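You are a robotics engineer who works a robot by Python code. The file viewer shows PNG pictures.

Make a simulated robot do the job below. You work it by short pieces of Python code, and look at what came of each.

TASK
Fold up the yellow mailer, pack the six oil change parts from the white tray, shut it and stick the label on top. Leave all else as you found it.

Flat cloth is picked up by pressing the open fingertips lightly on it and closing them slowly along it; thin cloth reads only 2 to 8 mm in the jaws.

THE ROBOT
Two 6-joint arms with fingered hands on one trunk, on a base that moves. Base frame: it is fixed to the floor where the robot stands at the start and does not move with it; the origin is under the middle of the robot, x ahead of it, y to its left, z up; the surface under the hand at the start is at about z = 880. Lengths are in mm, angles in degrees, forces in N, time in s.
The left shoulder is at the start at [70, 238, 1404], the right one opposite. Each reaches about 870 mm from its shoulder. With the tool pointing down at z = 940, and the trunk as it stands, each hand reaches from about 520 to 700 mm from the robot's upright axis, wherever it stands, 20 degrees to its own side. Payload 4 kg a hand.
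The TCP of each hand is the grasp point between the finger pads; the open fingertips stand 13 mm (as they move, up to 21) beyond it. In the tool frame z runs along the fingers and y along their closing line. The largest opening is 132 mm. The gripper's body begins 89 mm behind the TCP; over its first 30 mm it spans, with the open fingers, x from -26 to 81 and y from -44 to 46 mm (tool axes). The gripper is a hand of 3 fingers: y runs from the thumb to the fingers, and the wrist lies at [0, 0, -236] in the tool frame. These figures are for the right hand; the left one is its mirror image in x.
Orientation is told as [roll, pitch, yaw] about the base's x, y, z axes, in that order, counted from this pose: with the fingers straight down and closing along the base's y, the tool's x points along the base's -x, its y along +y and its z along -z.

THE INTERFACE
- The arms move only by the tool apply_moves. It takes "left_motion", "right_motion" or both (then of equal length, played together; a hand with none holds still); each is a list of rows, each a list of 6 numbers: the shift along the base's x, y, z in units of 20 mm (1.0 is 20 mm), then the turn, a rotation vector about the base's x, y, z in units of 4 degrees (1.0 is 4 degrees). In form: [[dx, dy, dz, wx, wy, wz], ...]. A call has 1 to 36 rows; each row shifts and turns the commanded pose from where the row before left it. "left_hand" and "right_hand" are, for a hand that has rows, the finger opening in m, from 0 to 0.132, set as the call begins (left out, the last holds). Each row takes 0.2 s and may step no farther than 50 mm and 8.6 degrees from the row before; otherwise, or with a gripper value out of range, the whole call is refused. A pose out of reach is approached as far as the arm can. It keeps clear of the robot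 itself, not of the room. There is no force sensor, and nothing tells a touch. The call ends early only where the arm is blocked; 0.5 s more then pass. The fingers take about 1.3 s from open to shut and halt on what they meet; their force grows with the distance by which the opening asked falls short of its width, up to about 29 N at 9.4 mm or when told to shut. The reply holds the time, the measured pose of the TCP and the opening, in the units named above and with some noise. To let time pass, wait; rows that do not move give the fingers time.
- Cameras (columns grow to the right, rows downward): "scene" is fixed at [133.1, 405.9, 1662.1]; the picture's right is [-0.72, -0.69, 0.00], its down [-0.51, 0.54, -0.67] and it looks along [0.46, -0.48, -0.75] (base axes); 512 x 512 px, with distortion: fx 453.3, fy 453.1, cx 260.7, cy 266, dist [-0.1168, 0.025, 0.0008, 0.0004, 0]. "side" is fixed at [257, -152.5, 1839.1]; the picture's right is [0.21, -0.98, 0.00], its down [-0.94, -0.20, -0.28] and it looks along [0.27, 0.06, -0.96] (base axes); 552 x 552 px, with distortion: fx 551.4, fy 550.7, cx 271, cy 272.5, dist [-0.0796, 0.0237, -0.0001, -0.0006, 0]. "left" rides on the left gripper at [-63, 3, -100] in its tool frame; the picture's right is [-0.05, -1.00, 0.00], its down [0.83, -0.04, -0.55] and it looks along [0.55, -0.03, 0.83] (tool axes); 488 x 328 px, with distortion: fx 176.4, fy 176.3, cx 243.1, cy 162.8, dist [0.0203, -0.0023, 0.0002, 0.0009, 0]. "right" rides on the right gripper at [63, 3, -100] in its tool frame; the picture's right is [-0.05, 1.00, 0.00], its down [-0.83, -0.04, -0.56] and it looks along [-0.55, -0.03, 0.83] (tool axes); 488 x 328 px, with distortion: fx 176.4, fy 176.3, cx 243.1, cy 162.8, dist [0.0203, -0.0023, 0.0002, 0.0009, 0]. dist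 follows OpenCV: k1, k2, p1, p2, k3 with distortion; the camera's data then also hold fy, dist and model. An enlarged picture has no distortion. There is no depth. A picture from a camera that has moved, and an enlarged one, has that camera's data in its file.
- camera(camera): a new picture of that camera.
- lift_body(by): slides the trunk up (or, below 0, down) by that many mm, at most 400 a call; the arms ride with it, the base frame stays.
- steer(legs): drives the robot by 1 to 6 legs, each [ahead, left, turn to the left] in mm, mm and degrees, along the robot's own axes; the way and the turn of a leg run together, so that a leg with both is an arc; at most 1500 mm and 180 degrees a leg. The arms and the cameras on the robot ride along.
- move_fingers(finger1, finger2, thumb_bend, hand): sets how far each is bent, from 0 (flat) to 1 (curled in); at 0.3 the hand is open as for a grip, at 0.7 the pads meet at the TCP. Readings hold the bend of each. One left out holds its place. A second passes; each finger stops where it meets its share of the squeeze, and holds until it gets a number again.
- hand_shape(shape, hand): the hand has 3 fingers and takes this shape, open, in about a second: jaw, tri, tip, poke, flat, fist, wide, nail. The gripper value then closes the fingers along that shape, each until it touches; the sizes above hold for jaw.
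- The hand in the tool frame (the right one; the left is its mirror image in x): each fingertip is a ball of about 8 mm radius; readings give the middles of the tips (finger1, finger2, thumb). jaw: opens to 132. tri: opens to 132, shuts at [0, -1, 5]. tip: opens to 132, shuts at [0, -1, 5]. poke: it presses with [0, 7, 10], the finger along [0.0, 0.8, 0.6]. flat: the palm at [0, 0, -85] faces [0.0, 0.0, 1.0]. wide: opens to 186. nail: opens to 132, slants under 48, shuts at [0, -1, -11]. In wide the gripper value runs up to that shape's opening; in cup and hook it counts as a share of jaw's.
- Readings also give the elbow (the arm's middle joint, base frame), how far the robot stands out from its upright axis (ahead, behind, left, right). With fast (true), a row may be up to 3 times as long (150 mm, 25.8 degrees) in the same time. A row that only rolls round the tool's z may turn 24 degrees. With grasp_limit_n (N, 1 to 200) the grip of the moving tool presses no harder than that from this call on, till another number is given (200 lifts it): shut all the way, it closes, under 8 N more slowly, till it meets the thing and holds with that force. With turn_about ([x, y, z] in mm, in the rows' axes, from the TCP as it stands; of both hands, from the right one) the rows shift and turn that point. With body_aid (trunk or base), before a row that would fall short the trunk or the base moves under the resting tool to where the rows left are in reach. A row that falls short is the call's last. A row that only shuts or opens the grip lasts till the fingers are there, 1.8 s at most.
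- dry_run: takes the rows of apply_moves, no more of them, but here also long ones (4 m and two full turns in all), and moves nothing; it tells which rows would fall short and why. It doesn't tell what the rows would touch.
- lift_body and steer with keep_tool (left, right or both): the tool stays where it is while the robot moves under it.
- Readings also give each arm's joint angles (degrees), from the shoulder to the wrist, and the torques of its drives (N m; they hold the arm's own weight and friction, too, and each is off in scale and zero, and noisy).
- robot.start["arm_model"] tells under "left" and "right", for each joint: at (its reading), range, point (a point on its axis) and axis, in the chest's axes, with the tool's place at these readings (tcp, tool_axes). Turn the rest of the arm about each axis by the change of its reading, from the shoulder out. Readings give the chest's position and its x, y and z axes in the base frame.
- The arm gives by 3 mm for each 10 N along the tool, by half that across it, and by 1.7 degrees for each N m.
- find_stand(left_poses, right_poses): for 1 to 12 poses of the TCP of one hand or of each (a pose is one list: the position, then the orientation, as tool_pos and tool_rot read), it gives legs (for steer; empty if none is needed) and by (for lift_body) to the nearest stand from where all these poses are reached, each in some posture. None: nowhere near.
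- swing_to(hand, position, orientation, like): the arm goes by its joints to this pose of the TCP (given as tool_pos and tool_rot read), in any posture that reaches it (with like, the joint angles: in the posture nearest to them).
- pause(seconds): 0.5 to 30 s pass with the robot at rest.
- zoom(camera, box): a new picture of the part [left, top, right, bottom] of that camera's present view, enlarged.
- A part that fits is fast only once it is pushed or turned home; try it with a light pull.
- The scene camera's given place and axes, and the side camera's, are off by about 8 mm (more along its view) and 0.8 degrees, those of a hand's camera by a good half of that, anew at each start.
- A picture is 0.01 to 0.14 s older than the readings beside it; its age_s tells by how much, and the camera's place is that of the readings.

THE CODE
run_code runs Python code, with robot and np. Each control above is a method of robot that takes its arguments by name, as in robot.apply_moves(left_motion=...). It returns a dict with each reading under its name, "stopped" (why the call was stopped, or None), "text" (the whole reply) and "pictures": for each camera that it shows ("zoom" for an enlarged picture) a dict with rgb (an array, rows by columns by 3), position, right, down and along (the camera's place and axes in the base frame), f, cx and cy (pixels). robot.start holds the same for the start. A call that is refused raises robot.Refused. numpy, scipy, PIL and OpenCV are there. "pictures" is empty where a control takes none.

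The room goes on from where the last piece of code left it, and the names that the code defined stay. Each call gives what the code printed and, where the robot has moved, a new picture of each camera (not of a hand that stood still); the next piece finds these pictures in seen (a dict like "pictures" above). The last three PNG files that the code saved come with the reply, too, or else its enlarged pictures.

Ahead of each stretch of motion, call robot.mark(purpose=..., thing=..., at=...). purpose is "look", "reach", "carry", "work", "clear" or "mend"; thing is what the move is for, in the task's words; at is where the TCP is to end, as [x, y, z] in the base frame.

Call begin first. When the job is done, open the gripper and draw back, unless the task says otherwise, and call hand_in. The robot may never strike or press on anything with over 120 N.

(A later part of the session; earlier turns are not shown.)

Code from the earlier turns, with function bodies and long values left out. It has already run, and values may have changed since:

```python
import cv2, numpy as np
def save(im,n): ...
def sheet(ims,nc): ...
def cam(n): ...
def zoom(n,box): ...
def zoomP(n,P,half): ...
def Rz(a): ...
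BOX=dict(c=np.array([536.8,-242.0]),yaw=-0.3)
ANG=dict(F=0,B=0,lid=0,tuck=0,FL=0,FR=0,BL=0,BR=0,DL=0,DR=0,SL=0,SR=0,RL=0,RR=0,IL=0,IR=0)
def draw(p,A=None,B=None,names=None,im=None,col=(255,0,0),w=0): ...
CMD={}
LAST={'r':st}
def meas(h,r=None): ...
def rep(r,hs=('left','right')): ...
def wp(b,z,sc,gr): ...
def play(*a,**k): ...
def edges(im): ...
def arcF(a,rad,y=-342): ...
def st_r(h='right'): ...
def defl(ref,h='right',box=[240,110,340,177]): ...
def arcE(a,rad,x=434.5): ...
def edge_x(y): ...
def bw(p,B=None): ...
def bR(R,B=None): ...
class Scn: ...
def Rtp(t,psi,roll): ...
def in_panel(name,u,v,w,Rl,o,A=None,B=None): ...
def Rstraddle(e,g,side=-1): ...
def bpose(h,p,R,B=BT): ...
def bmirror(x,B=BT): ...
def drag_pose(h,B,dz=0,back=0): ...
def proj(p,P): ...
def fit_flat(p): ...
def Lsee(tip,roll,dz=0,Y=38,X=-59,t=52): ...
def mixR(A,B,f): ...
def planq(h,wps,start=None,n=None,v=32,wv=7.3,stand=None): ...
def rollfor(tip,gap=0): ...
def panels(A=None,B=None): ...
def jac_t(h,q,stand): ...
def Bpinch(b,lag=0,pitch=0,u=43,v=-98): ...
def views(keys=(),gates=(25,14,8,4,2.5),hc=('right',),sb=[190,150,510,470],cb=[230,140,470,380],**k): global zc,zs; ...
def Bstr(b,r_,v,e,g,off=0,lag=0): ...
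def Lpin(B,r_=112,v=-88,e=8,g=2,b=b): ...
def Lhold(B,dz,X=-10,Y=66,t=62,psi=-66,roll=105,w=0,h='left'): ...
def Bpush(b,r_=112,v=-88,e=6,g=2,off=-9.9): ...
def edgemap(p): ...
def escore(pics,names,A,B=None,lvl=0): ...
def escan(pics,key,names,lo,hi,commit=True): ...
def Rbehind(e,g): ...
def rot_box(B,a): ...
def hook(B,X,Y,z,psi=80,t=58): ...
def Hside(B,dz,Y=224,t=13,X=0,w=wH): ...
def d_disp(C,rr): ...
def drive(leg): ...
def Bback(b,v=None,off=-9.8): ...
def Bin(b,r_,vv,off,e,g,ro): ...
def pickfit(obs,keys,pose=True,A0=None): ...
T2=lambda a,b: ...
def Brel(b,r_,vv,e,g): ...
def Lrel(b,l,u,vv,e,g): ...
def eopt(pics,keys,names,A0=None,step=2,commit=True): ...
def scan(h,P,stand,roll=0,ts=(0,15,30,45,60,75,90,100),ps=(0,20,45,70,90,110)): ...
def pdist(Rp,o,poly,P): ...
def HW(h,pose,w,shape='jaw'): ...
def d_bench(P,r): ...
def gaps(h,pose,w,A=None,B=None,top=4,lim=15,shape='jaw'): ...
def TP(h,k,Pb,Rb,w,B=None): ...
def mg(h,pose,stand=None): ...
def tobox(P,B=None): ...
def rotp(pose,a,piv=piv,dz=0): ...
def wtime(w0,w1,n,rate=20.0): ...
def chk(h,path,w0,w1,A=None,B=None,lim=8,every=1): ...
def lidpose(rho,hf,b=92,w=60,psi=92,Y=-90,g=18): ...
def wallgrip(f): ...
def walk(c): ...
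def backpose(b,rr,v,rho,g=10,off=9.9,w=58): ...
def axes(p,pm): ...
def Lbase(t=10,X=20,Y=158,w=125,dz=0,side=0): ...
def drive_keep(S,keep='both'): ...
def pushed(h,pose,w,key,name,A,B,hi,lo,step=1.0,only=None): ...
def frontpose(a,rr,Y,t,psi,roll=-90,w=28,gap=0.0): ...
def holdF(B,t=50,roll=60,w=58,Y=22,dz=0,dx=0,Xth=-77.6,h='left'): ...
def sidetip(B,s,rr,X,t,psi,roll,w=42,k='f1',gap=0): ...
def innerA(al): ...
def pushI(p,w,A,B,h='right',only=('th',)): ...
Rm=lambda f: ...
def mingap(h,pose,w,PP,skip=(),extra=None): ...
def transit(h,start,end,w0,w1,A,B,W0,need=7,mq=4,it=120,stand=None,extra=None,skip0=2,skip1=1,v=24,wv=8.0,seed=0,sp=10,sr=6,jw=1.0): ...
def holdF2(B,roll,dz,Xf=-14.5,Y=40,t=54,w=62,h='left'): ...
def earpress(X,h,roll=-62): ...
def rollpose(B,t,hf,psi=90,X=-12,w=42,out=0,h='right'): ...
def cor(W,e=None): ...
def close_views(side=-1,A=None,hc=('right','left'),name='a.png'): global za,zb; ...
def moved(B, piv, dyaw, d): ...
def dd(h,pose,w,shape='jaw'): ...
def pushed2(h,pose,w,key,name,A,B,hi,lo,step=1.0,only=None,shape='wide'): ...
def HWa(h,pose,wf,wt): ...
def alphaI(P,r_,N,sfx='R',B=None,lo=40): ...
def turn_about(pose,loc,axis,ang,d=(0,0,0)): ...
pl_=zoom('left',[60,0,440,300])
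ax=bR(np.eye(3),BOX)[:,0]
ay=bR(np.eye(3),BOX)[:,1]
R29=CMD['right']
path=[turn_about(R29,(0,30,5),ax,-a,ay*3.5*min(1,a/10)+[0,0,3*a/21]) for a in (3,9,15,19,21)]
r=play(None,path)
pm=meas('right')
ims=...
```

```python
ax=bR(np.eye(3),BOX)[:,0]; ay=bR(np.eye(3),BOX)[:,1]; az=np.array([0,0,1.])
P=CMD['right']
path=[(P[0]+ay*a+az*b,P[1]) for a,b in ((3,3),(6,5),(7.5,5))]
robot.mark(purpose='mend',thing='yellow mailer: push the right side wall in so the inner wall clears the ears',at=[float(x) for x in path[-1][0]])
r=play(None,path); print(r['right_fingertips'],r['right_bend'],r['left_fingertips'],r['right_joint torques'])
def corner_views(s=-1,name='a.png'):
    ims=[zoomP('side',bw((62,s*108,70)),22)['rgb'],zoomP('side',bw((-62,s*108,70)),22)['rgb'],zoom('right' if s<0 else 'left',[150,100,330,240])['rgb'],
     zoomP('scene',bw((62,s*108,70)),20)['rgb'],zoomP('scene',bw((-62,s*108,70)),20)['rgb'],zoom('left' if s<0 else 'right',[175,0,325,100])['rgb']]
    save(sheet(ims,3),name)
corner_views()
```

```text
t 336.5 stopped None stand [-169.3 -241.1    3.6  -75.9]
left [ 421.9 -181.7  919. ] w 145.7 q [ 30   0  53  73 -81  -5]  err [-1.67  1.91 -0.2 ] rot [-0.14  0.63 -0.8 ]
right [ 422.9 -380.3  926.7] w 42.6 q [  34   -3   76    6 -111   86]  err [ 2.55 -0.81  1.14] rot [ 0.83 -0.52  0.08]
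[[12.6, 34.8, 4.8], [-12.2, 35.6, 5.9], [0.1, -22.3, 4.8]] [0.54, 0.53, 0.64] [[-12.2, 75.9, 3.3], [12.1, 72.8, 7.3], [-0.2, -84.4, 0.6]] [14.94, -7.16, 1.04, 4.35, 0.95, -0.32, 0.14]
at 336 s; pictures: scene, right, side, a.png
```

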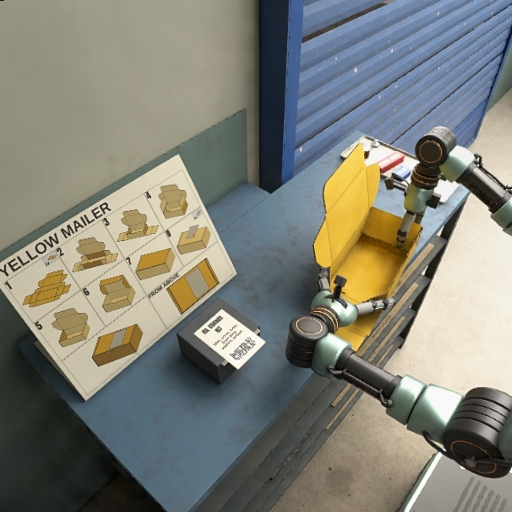

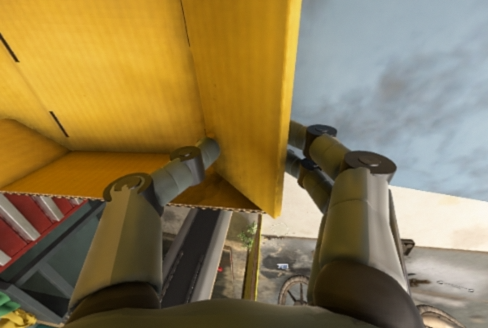

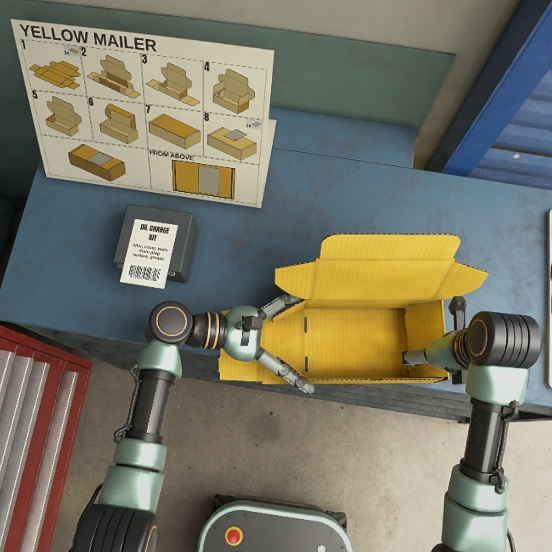

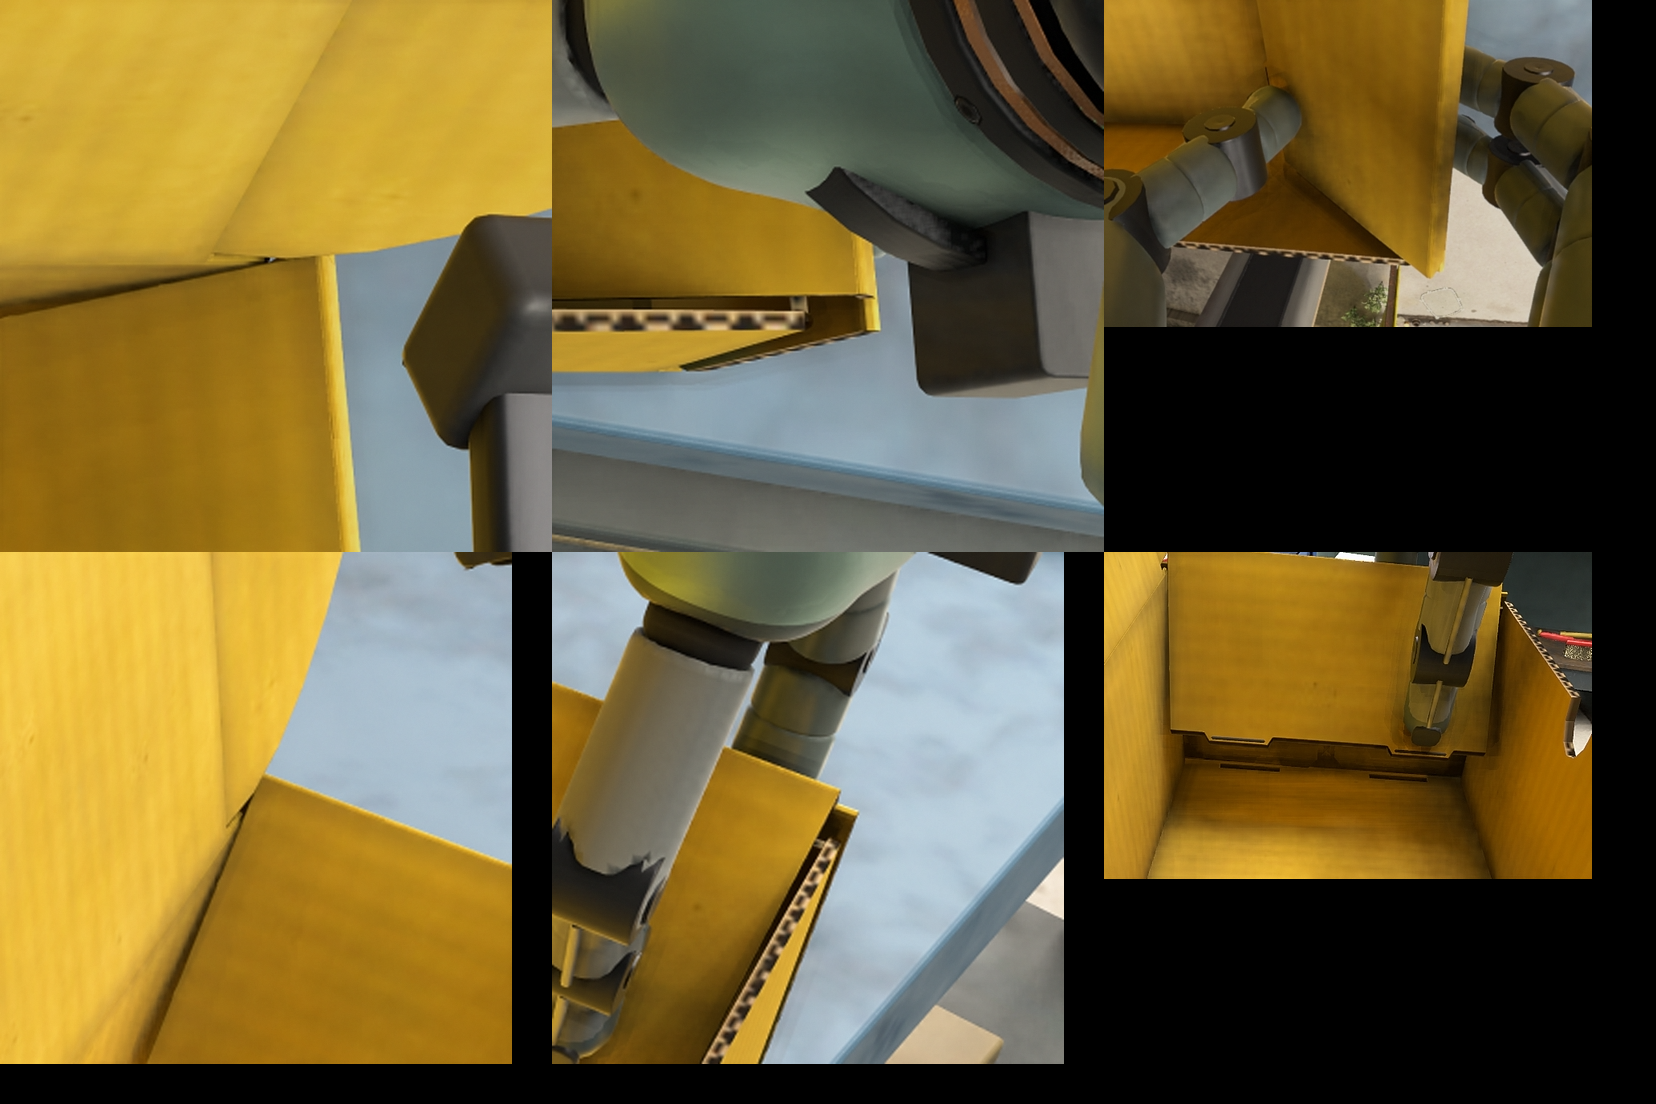

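```python
P=CMD['right']
path=[turn_about(P,(0,30,5),ax,a,-ay*2.0*a/24+[0,0,-2.5*a/24]) for a in (3,10,17,22,24)]
r=play(None,path); print(r['right_fingertips'],r['right_bend'],r['left_fingertips'],r['right_joint torques'])
corner_views()
```

```text
t 337.9 stopped None stand [-169.3 -241.1    3.6  -75.8]
left [ 422.2 -181.2  919.1] w 145.8 q [ 29   0  53  73 -81  -5]  err [-1.37  2.41 -0.1 ] rot [-0.12  0.54 -0.21]
right [ 424.3 -386.5  933.1] w 37.1 q [  37    9   67   40 -108   88]  err [ 2.14  1.   -0.97] rot [-0.33 -0.31 -0.13]
[[12.1, 32.0, 4.8], [-12.2, 32.2, 4.9], [0.4, -18.5, 7.3]] [0.56, 0.55, 0.67] [[-12.2, 75.9, 3.3], [12.4, 73.9, 7.3], [-0.4, -84.0, 0.8]] [16.56, -2.0, 1.1, 5.52, 1.05, 0.62, 0.21]
at 338 s; pictures: scene, right, side, a.png
```

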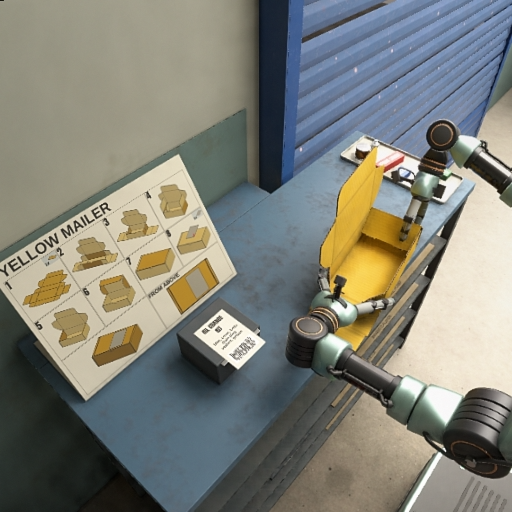

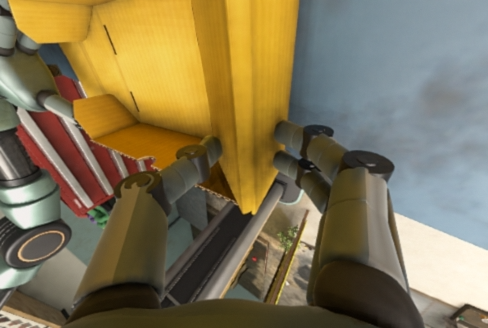

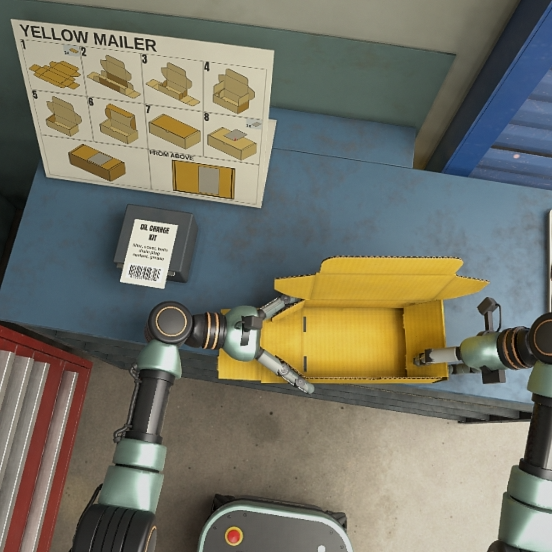

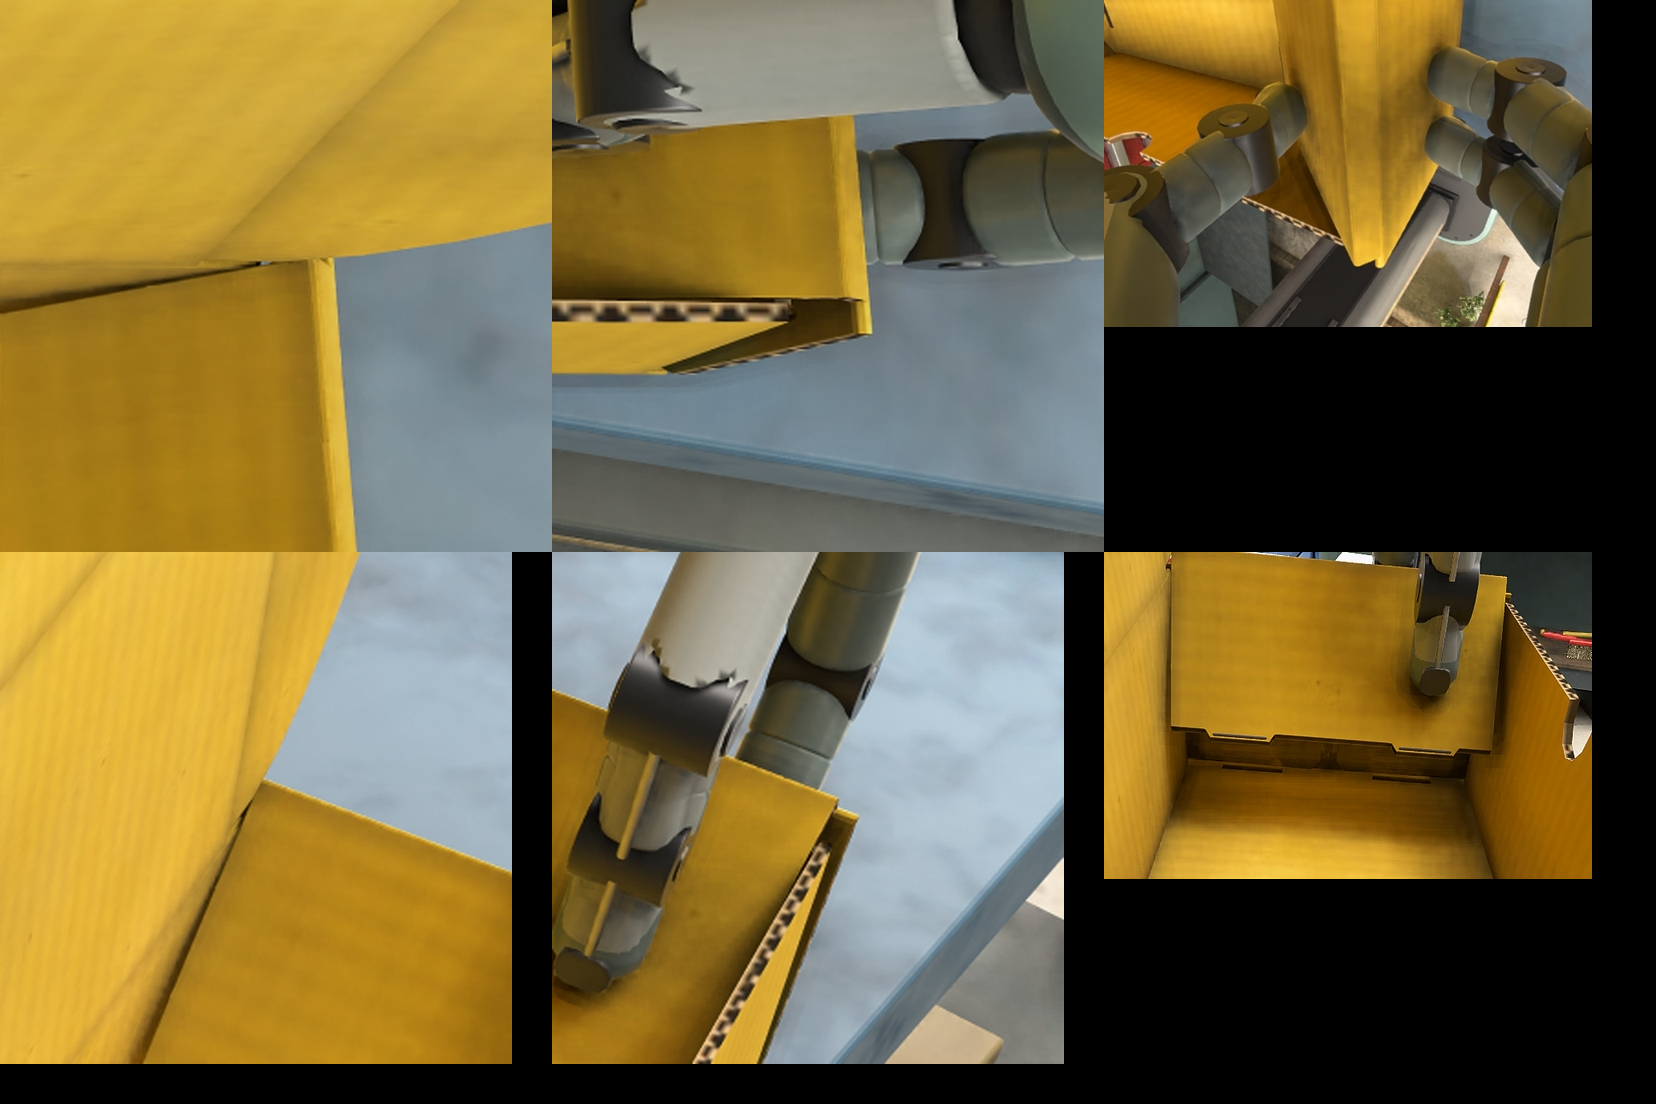

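```python
r=robot.move_fingers(thumb_bend=0.59,hand='right'); rep(r); print(r['right_fingertips'],r['right_bend'],r['left_fingertips'],r['right_joint torques'])
corner_views()
```

```text
t 338.9 stopped None stand [-169.3 -241.1    3.6  -75.9]
left [ 422.4 -181.5  919.2] w 145.7 q [ 29   0  53  73 -81  -4]  err [-1.17  2.11  0.  ] rot [-0.12  0.54 -0.21]
right [ 424.5 -386.2  932.7] w 53.1 q [  36    9   66   40 -107   88]  err [ 2.34  1.3  -1.37] rot [-0.04 -0.25 -0.33]
[[11.9, 34.4, 5.0], [-12.5, 33.6, 5.5], [0.0, -33.8, 6.7]] [0.55, 0.54, 0.59] [[-12.2, 75.9, 3.3], [12.4, 73.9, 7.3], [-0.4, -84.0, 0.8]] [18.22, -1.65, 1.14, 5.02, 0.82, 0.28, 0.11]
at 339 s; pictures: scene, right, side, a.png
```

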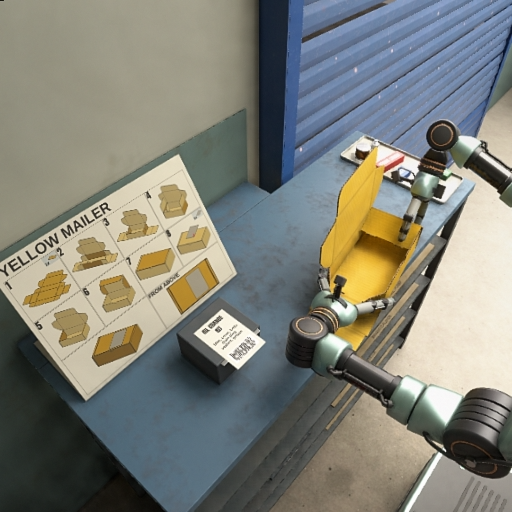

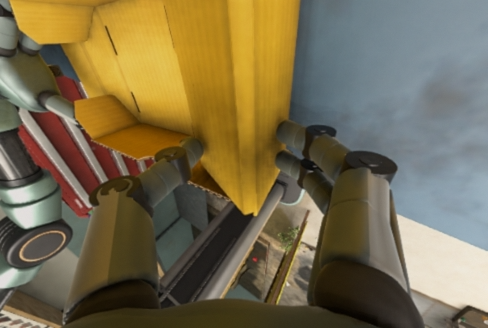

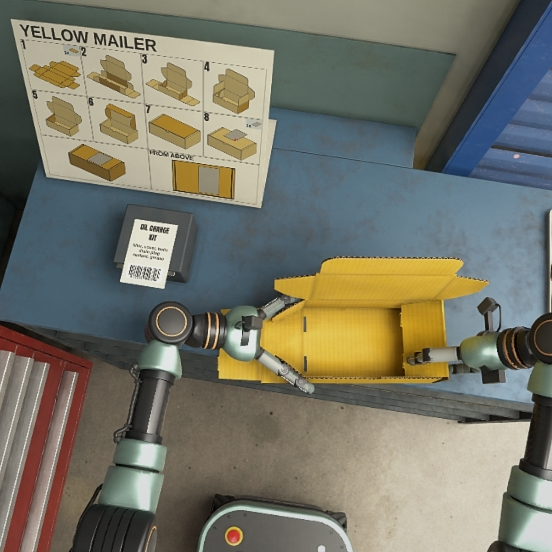

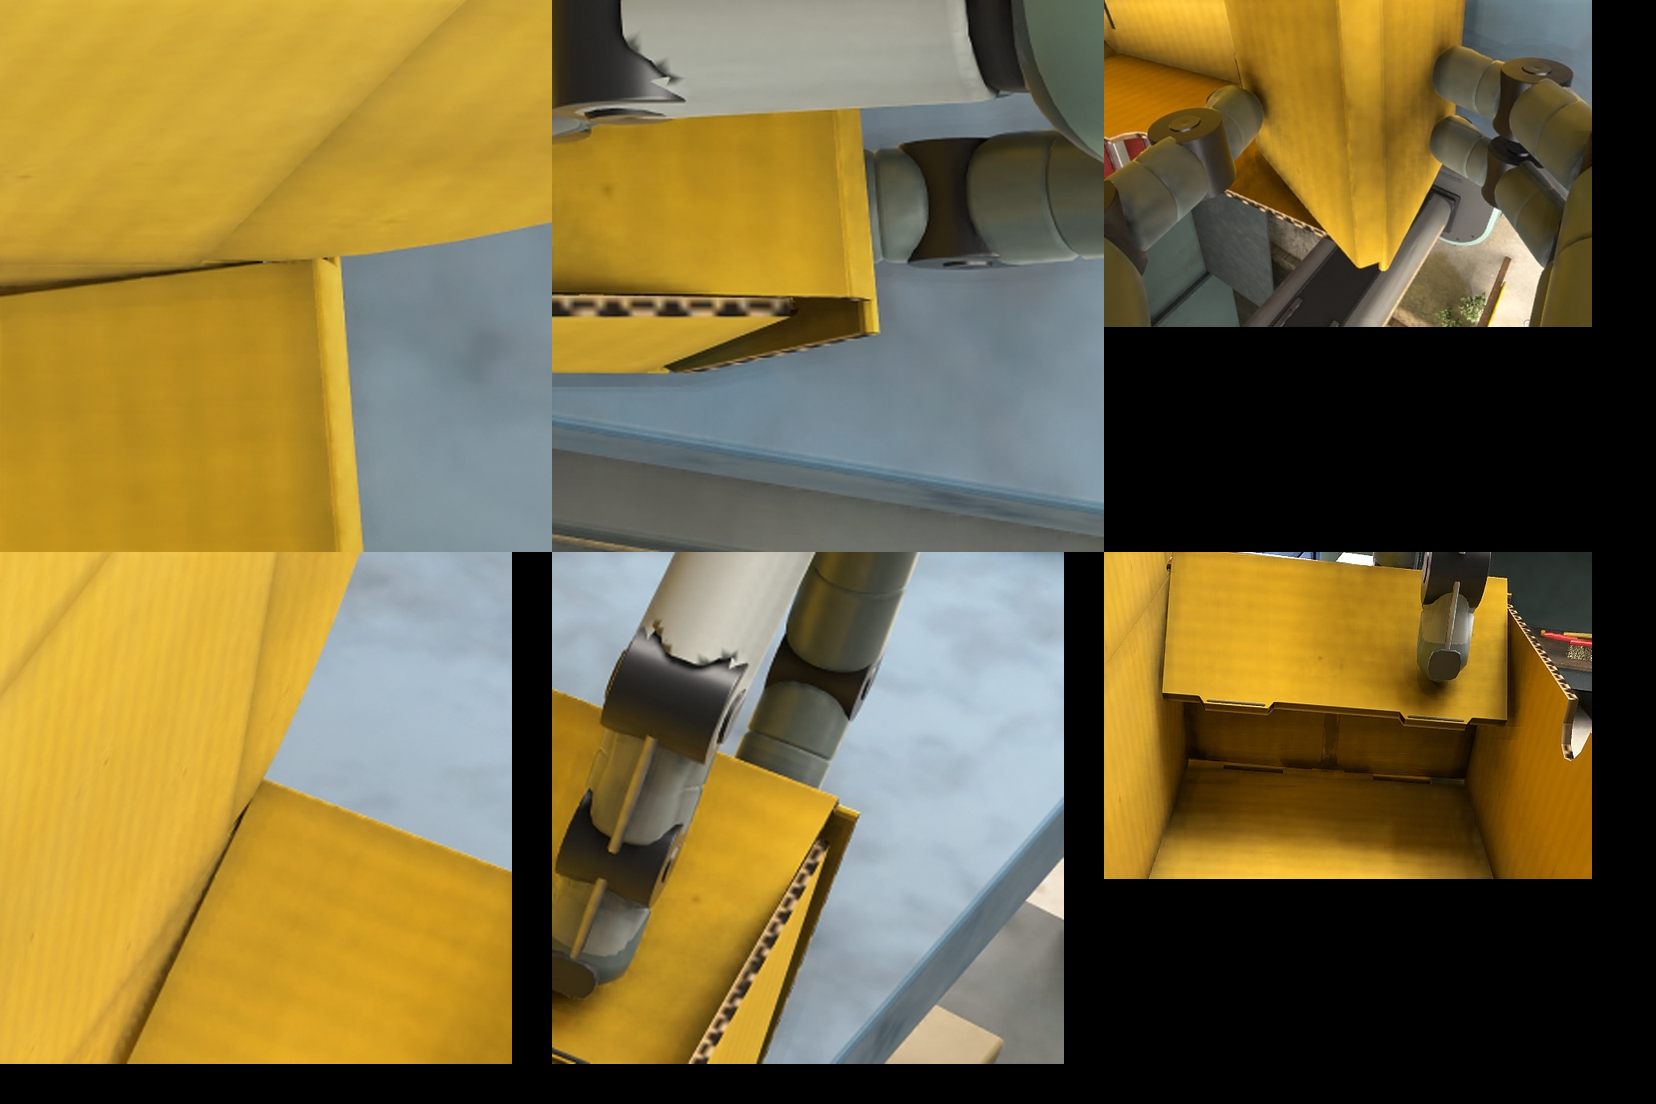

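```python
ANG.update(B=91.5,lid=-6,F=92,SR=84,RR=30,IR=90,BL=28,FL=40)
views(('lid',),hc=('left',),sb=[200,180,520,460],cb=[250,120,470,380])
ims=[zoomP('side',bw((0,130,40)),62)['rgb'],zoomP('side',bw((-62,125,50)),26)['rgb'],zoomP('scene',bw((0,125,40)),55)['rgb'],cam('left')['rgb'],zoom('left',[300,100,460,300])['rgb'],zoom('left',[40,90,200,290])['rgb']]
save(sheet(ims,3),'b.png')
pm=meas('left')
for k,t in zip(('f1','f2','th'),LAST['r']['left_fingertips']): print('L',k,np.round(tobox(pm[0]+pm[1]@np.array(t)),1))
pm=meas('right')
for k,t in zip(('f1','f2','th'),LAST['r']['right_fingertips']): print('R',k,np.round(tobox(pm[0]+pm[1]@np.array(t)),1))
```

```text
box [ 437.81 -285.07   11.66] {'lid': (-6.2, 9)} n 615 rms 0.92
L f1 [81.8 97.1 48.8]
L f2 [ 79.6 101.   24.2]
L th [-78.2 104.2  39.9]
R f1 [ -21.9 -123.    30. ]
R f2 [ -46.3 -121.9   30.2]
R th [-33.2 -64.1  64.7]
at 339 s; pictures: a.png, b.png
```

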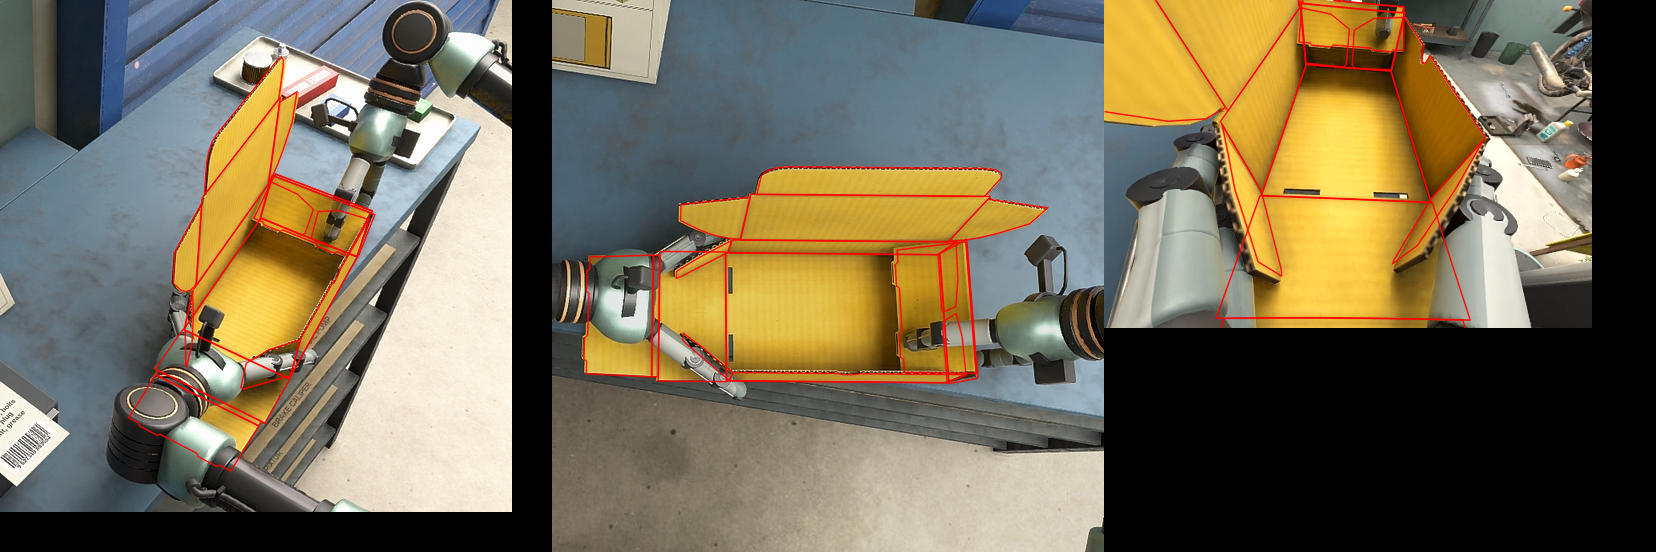

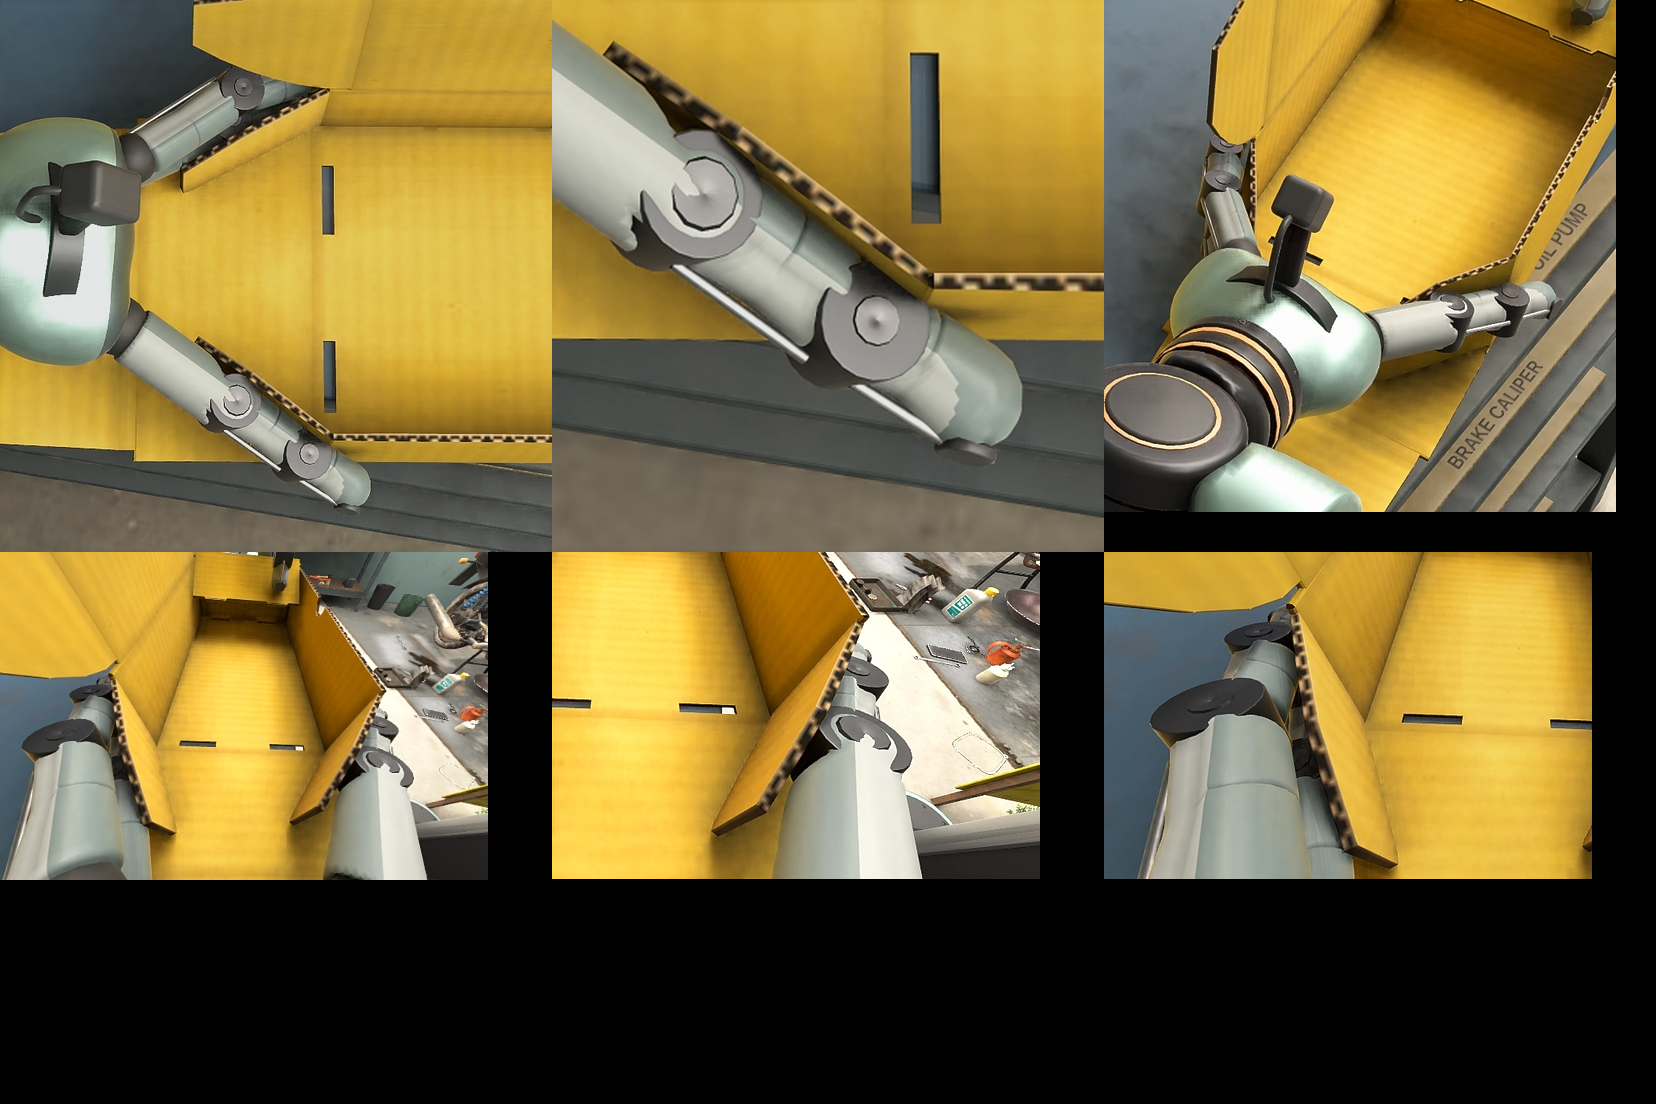

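```python
ax=bR(np.eye(3),BOX)[:,0]; ay=bR(np.eye(3),BOX)[:,1]
P=CMD['left']; print(np.round(tobox(meas('left')[0]),1))
path=[(P[0]-ax*a,P[1]) for a in (2.5,5,5,5,5)]
robot.mark(purpose='mend',thing='yellow mailer: hold the long walls upright with a light grip',at=[float(x) for x in path[-1][0]])
try:
    r=play(path,None,lw=135,grasp_limit_n=4.5)
except robot.Refused as e:
    print('refused',e)
    r=play(path,None,lw=132,grasp_limit_n=4.5)
print(r['left_shape'],r['left_fingertips'],r['right_fingertips'],r['right_joint torques'])
corner_views()
```

```text
[  5.8 104.5  39. ]
t 340.4 stopped None stand [-169.3 -241.2    3.6  -75.9]
left [ 419.7 -183.4  920. ] w 137.2 q [ 28   0  56  73 -81  -3]  err [1.03 1.22 0.8 ] rot [-0.03  0.6   0.3 ]
right [ 424.1 -386.5  933.3] w 53.1 q [  36    9   66   40 -107   88]  err [ 1.94  1.   -0.77] rot [ 0.06 -0.23 -0.03]
wide [[-12.2, 77.3, 2.6], [12.0, 78.2, 4.2], [1.1, -84.9, -1.0]] [[12.1, 32.8, 5.4], [-12.5, 33.6, 5.5], [0.0, -32.9, 6.6]] [17.9, -0.32, 0.96, 5.44, 0.66, 0.33, 0.12]
at 340 s; pictures: scene, left, side, a.png
```

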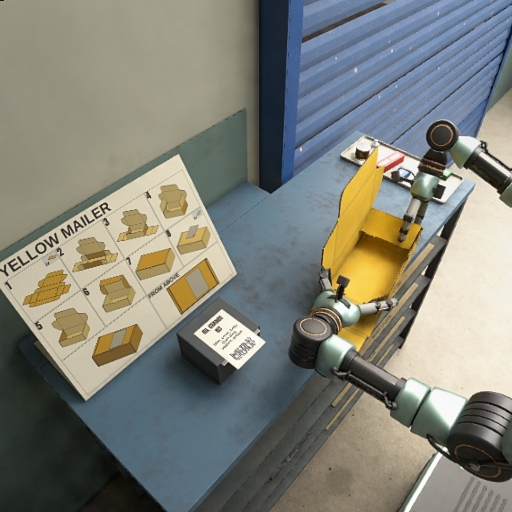

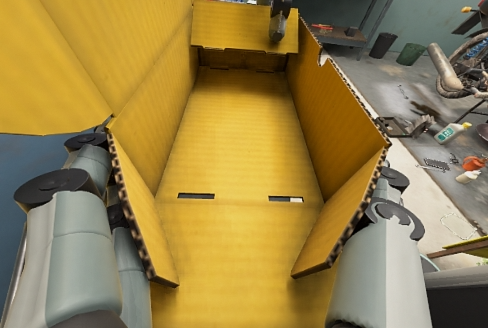

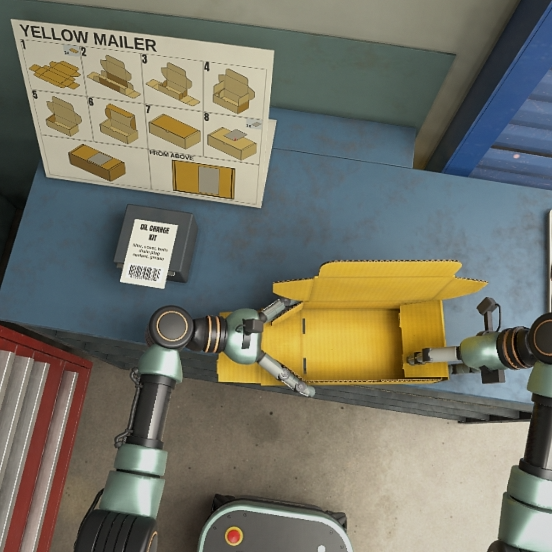

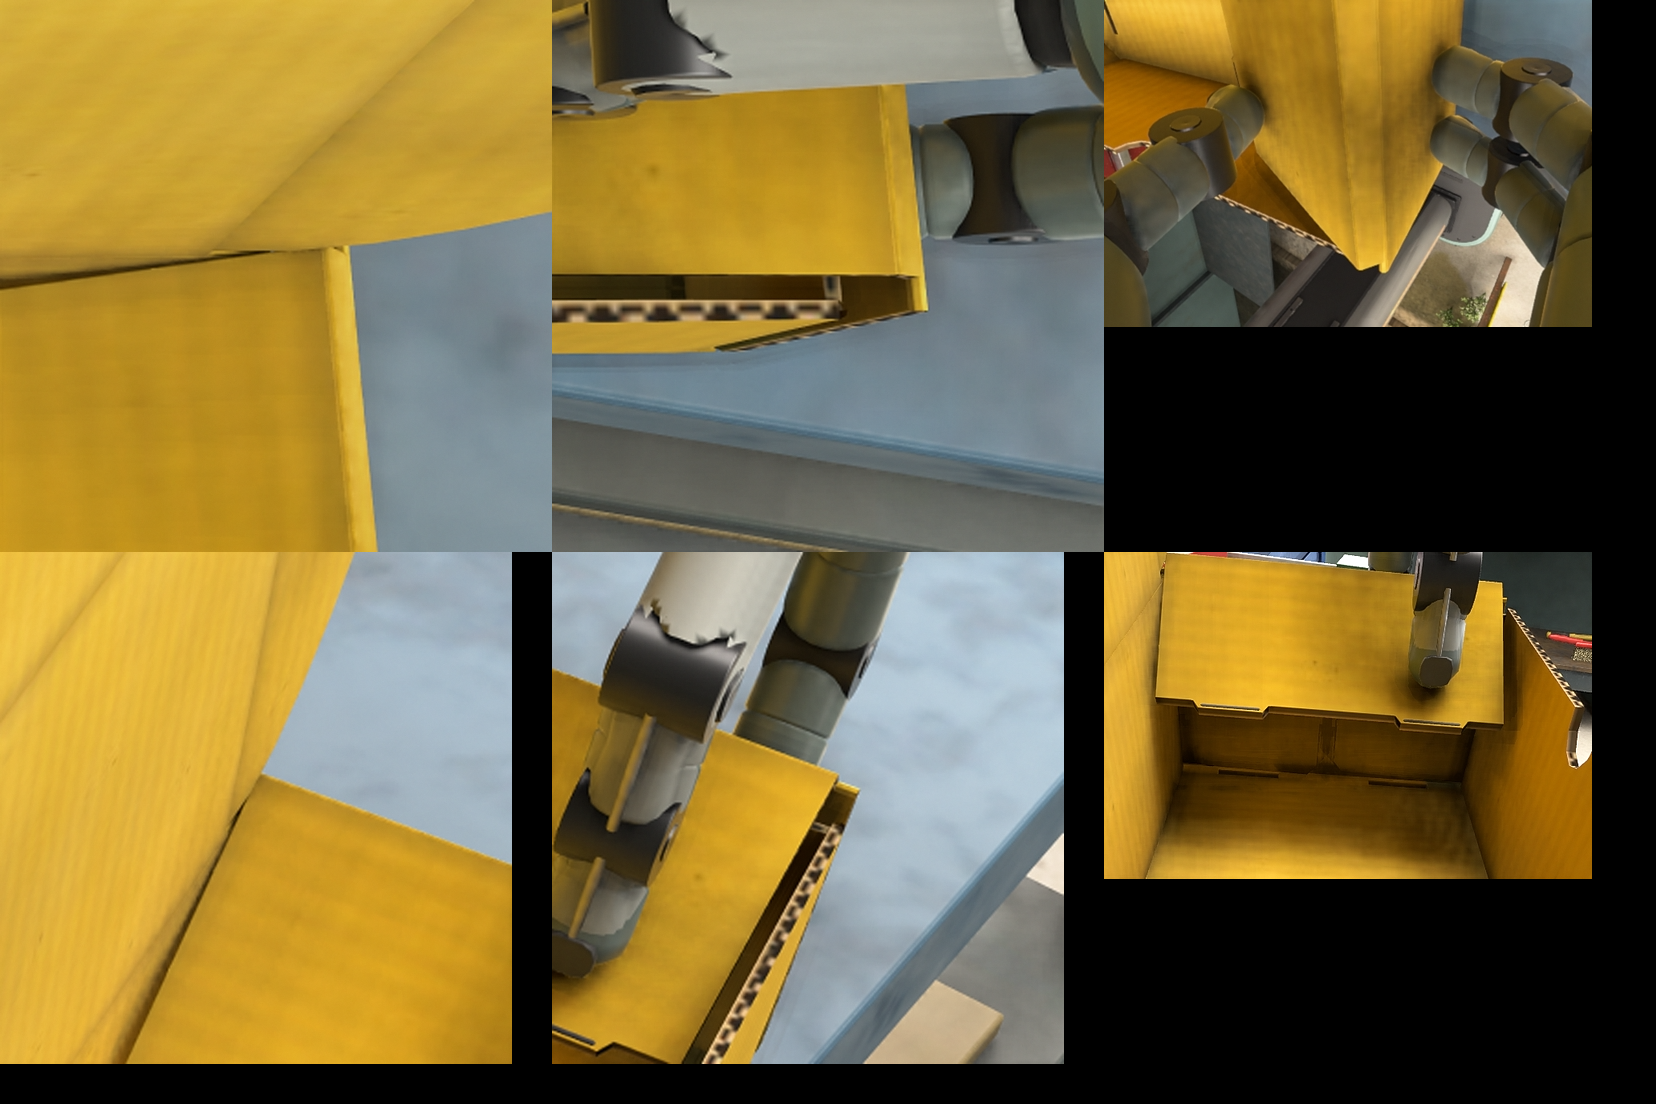

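```python
P=CMD['right']
path=[(P[0]+ay*a,P[1]) for a in (2.5,5)]
robot.mark(purpose='work',thing='yellow mailer: right side wall upright',at=[float(x) for x in path[-1][0]])
r=play(None,path); print(r['right_fingertips'],r['right_bend'],r['left_fingertips'],r['right_joint torques'])
corner_views()
```

```text
t 341.3 stopped None stand [-169.3 -241.1    3.6  -75.8]
left [ 417.3 -183.9  918.7] w 132.7 q [ 28   0  56  73 -81  -4]  err [-1.37  0.72 -0.5 ] rot [ 0.04  0.74 -0.28]
right [ 424.5 -381.8  932.5] w 52.5 q [  36    8   67   39 -107   88]  err [ 3.35  0.81 -1.57] rot [-0.11 -0.37 -0.33]
[[12.5, 34.4, 5.1], [-12.0, 35.5, 5.2], [-0.3, -31.6, 6.6]] [0.54, 0.54, 0.59] [[-10.9, 76.0, 4.0], [12.1, 72.4, 4.6], [-0.1, -77.9, 1.8]] [16.51, -3.15, 0.62, 5.13, 0.89, 0.04, 0.18]
at 341 s; pictures: scene, right, left, side, a.png
```

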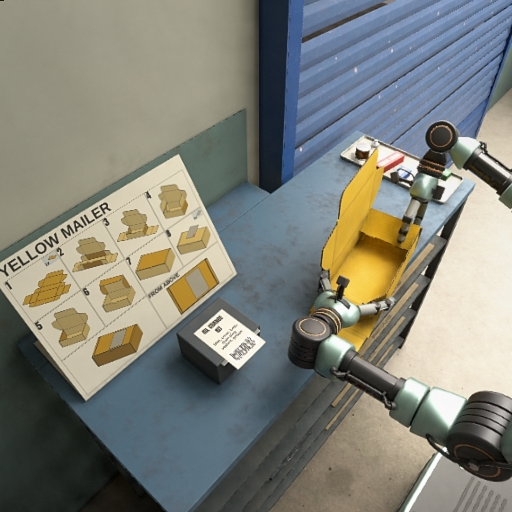

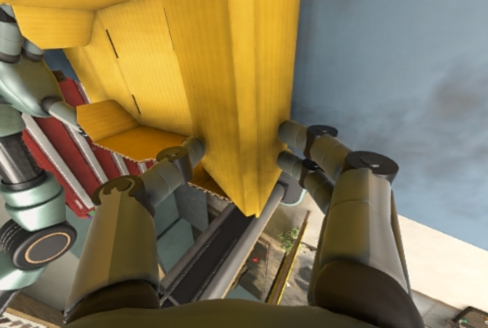

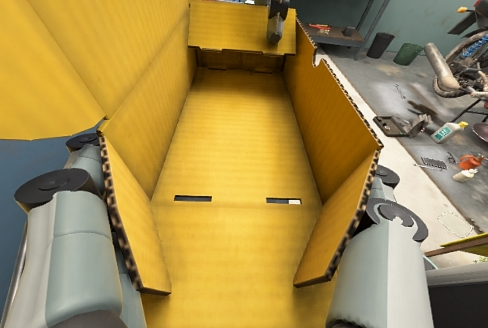

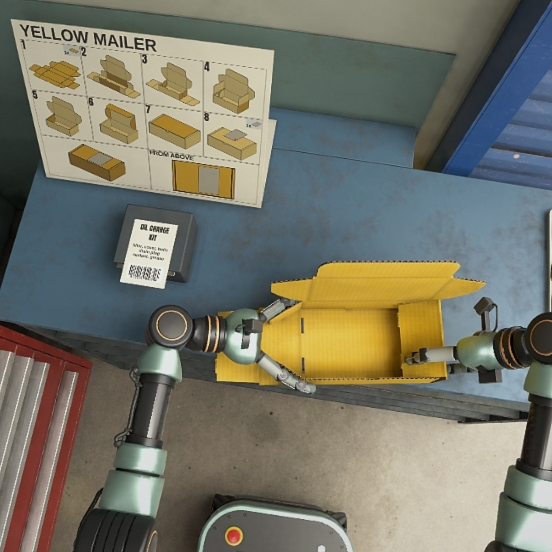

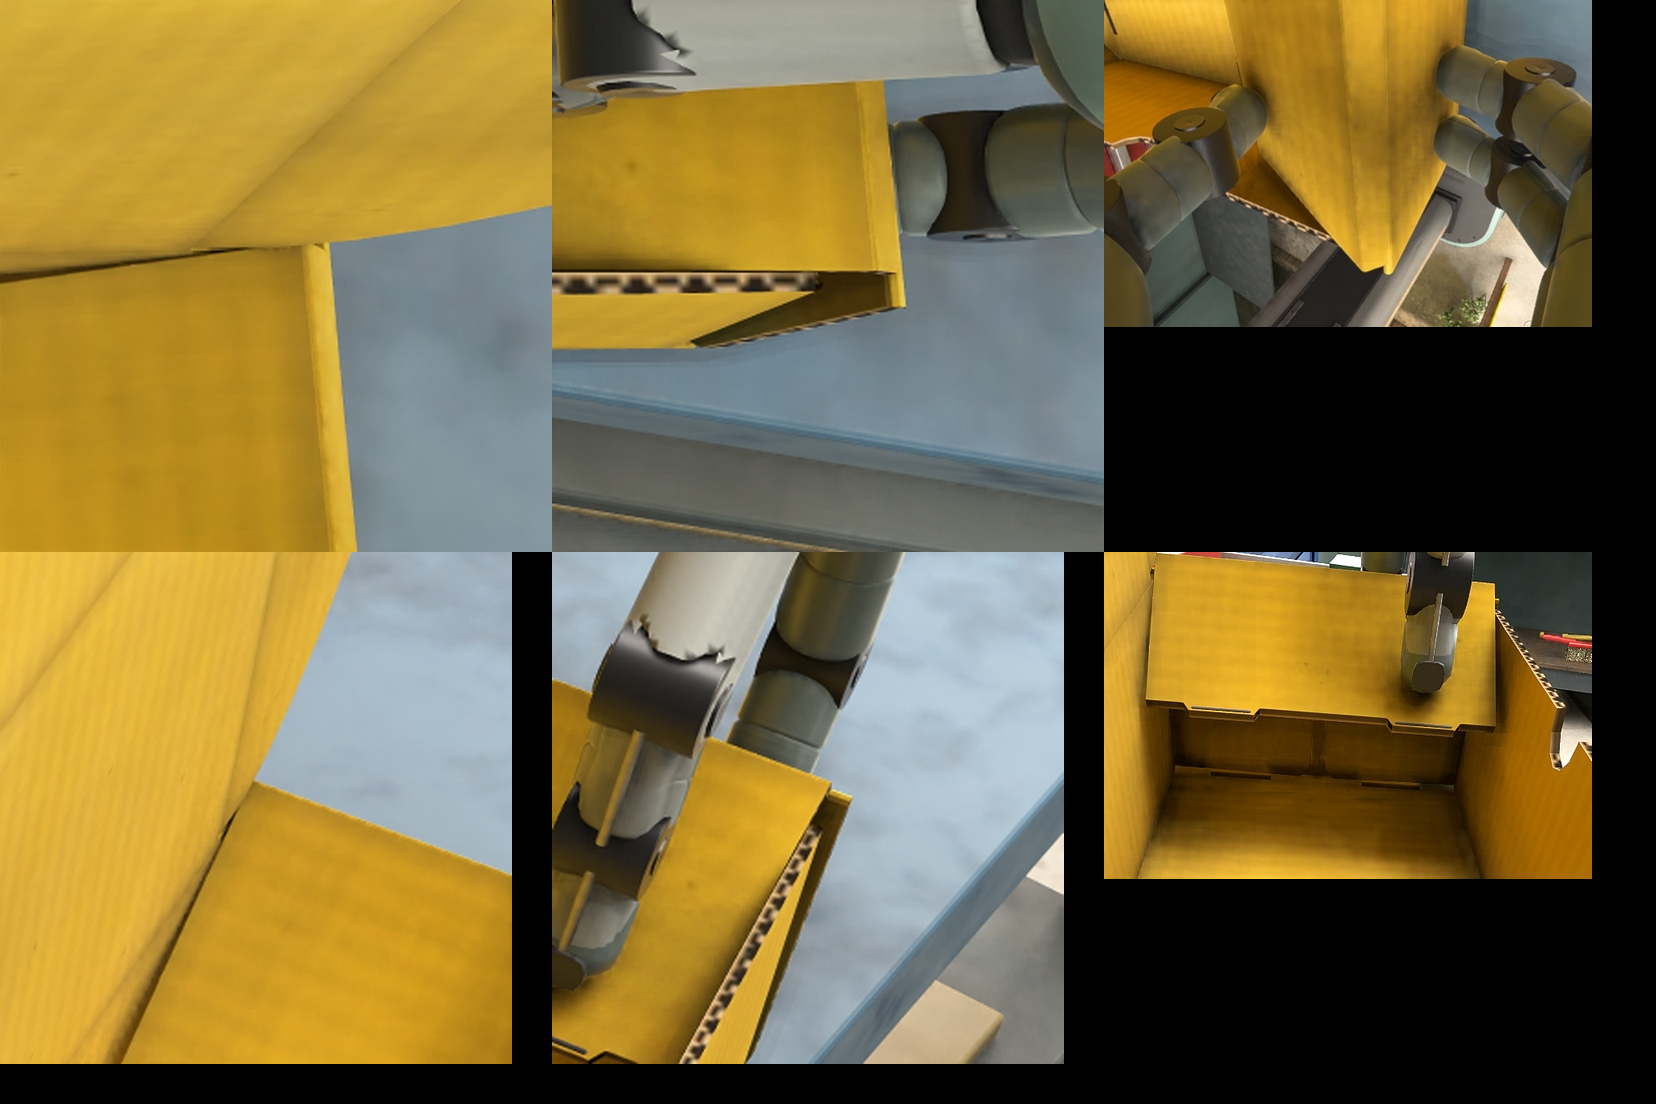

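```python
P=CMD['left']
path=[(P[0]-ay*a,P[1]) for a in (0,0,0,3,6,8)]
robot.mark(purpose='work',thing='yellow mailer: right side wall upright',at=[float(x) for x in path[-1][0]])
r=play(path,None,lw=120,grasp_limit_n=12); print(r['right_fingertips'],r['right_bend'],r['left_fingertips'],r['right_joint torques'])
corner_views()
```

```text
t 343.1 stopped None stand [-169.3 -241.1    3.6  -74.6]
left [ 418.9 -186.9  919.9] w 129.9 q [ 28   0  55  72 -81  -4]  err [-1.39  5.55  0.7 ] rot [-0.03  0.6  -0.1 ]
right [ 424.2 -384.8  933.2] w 54.7 q [  36    8   67   39 -107   88]  err [ 3.05 -2.19 -0.87] rot [-0.6  -0.47 -0.33]
[[12.6, 35.4, 4.9], [-12.5, 36.4, 5.1], [-0.3, -31.6, 6.6]] [0.53, 0.52, 0.59] [[-12.1, 72.5, 5.2], [11.9, 70.7, 6.0], [-0.1, -77.9, 1.8]] [17.22, -6.0, 0.81, 5.02, 1.4, 0.44, 0.13]
at 343 s; pictures: scene, left, side, a.png
```

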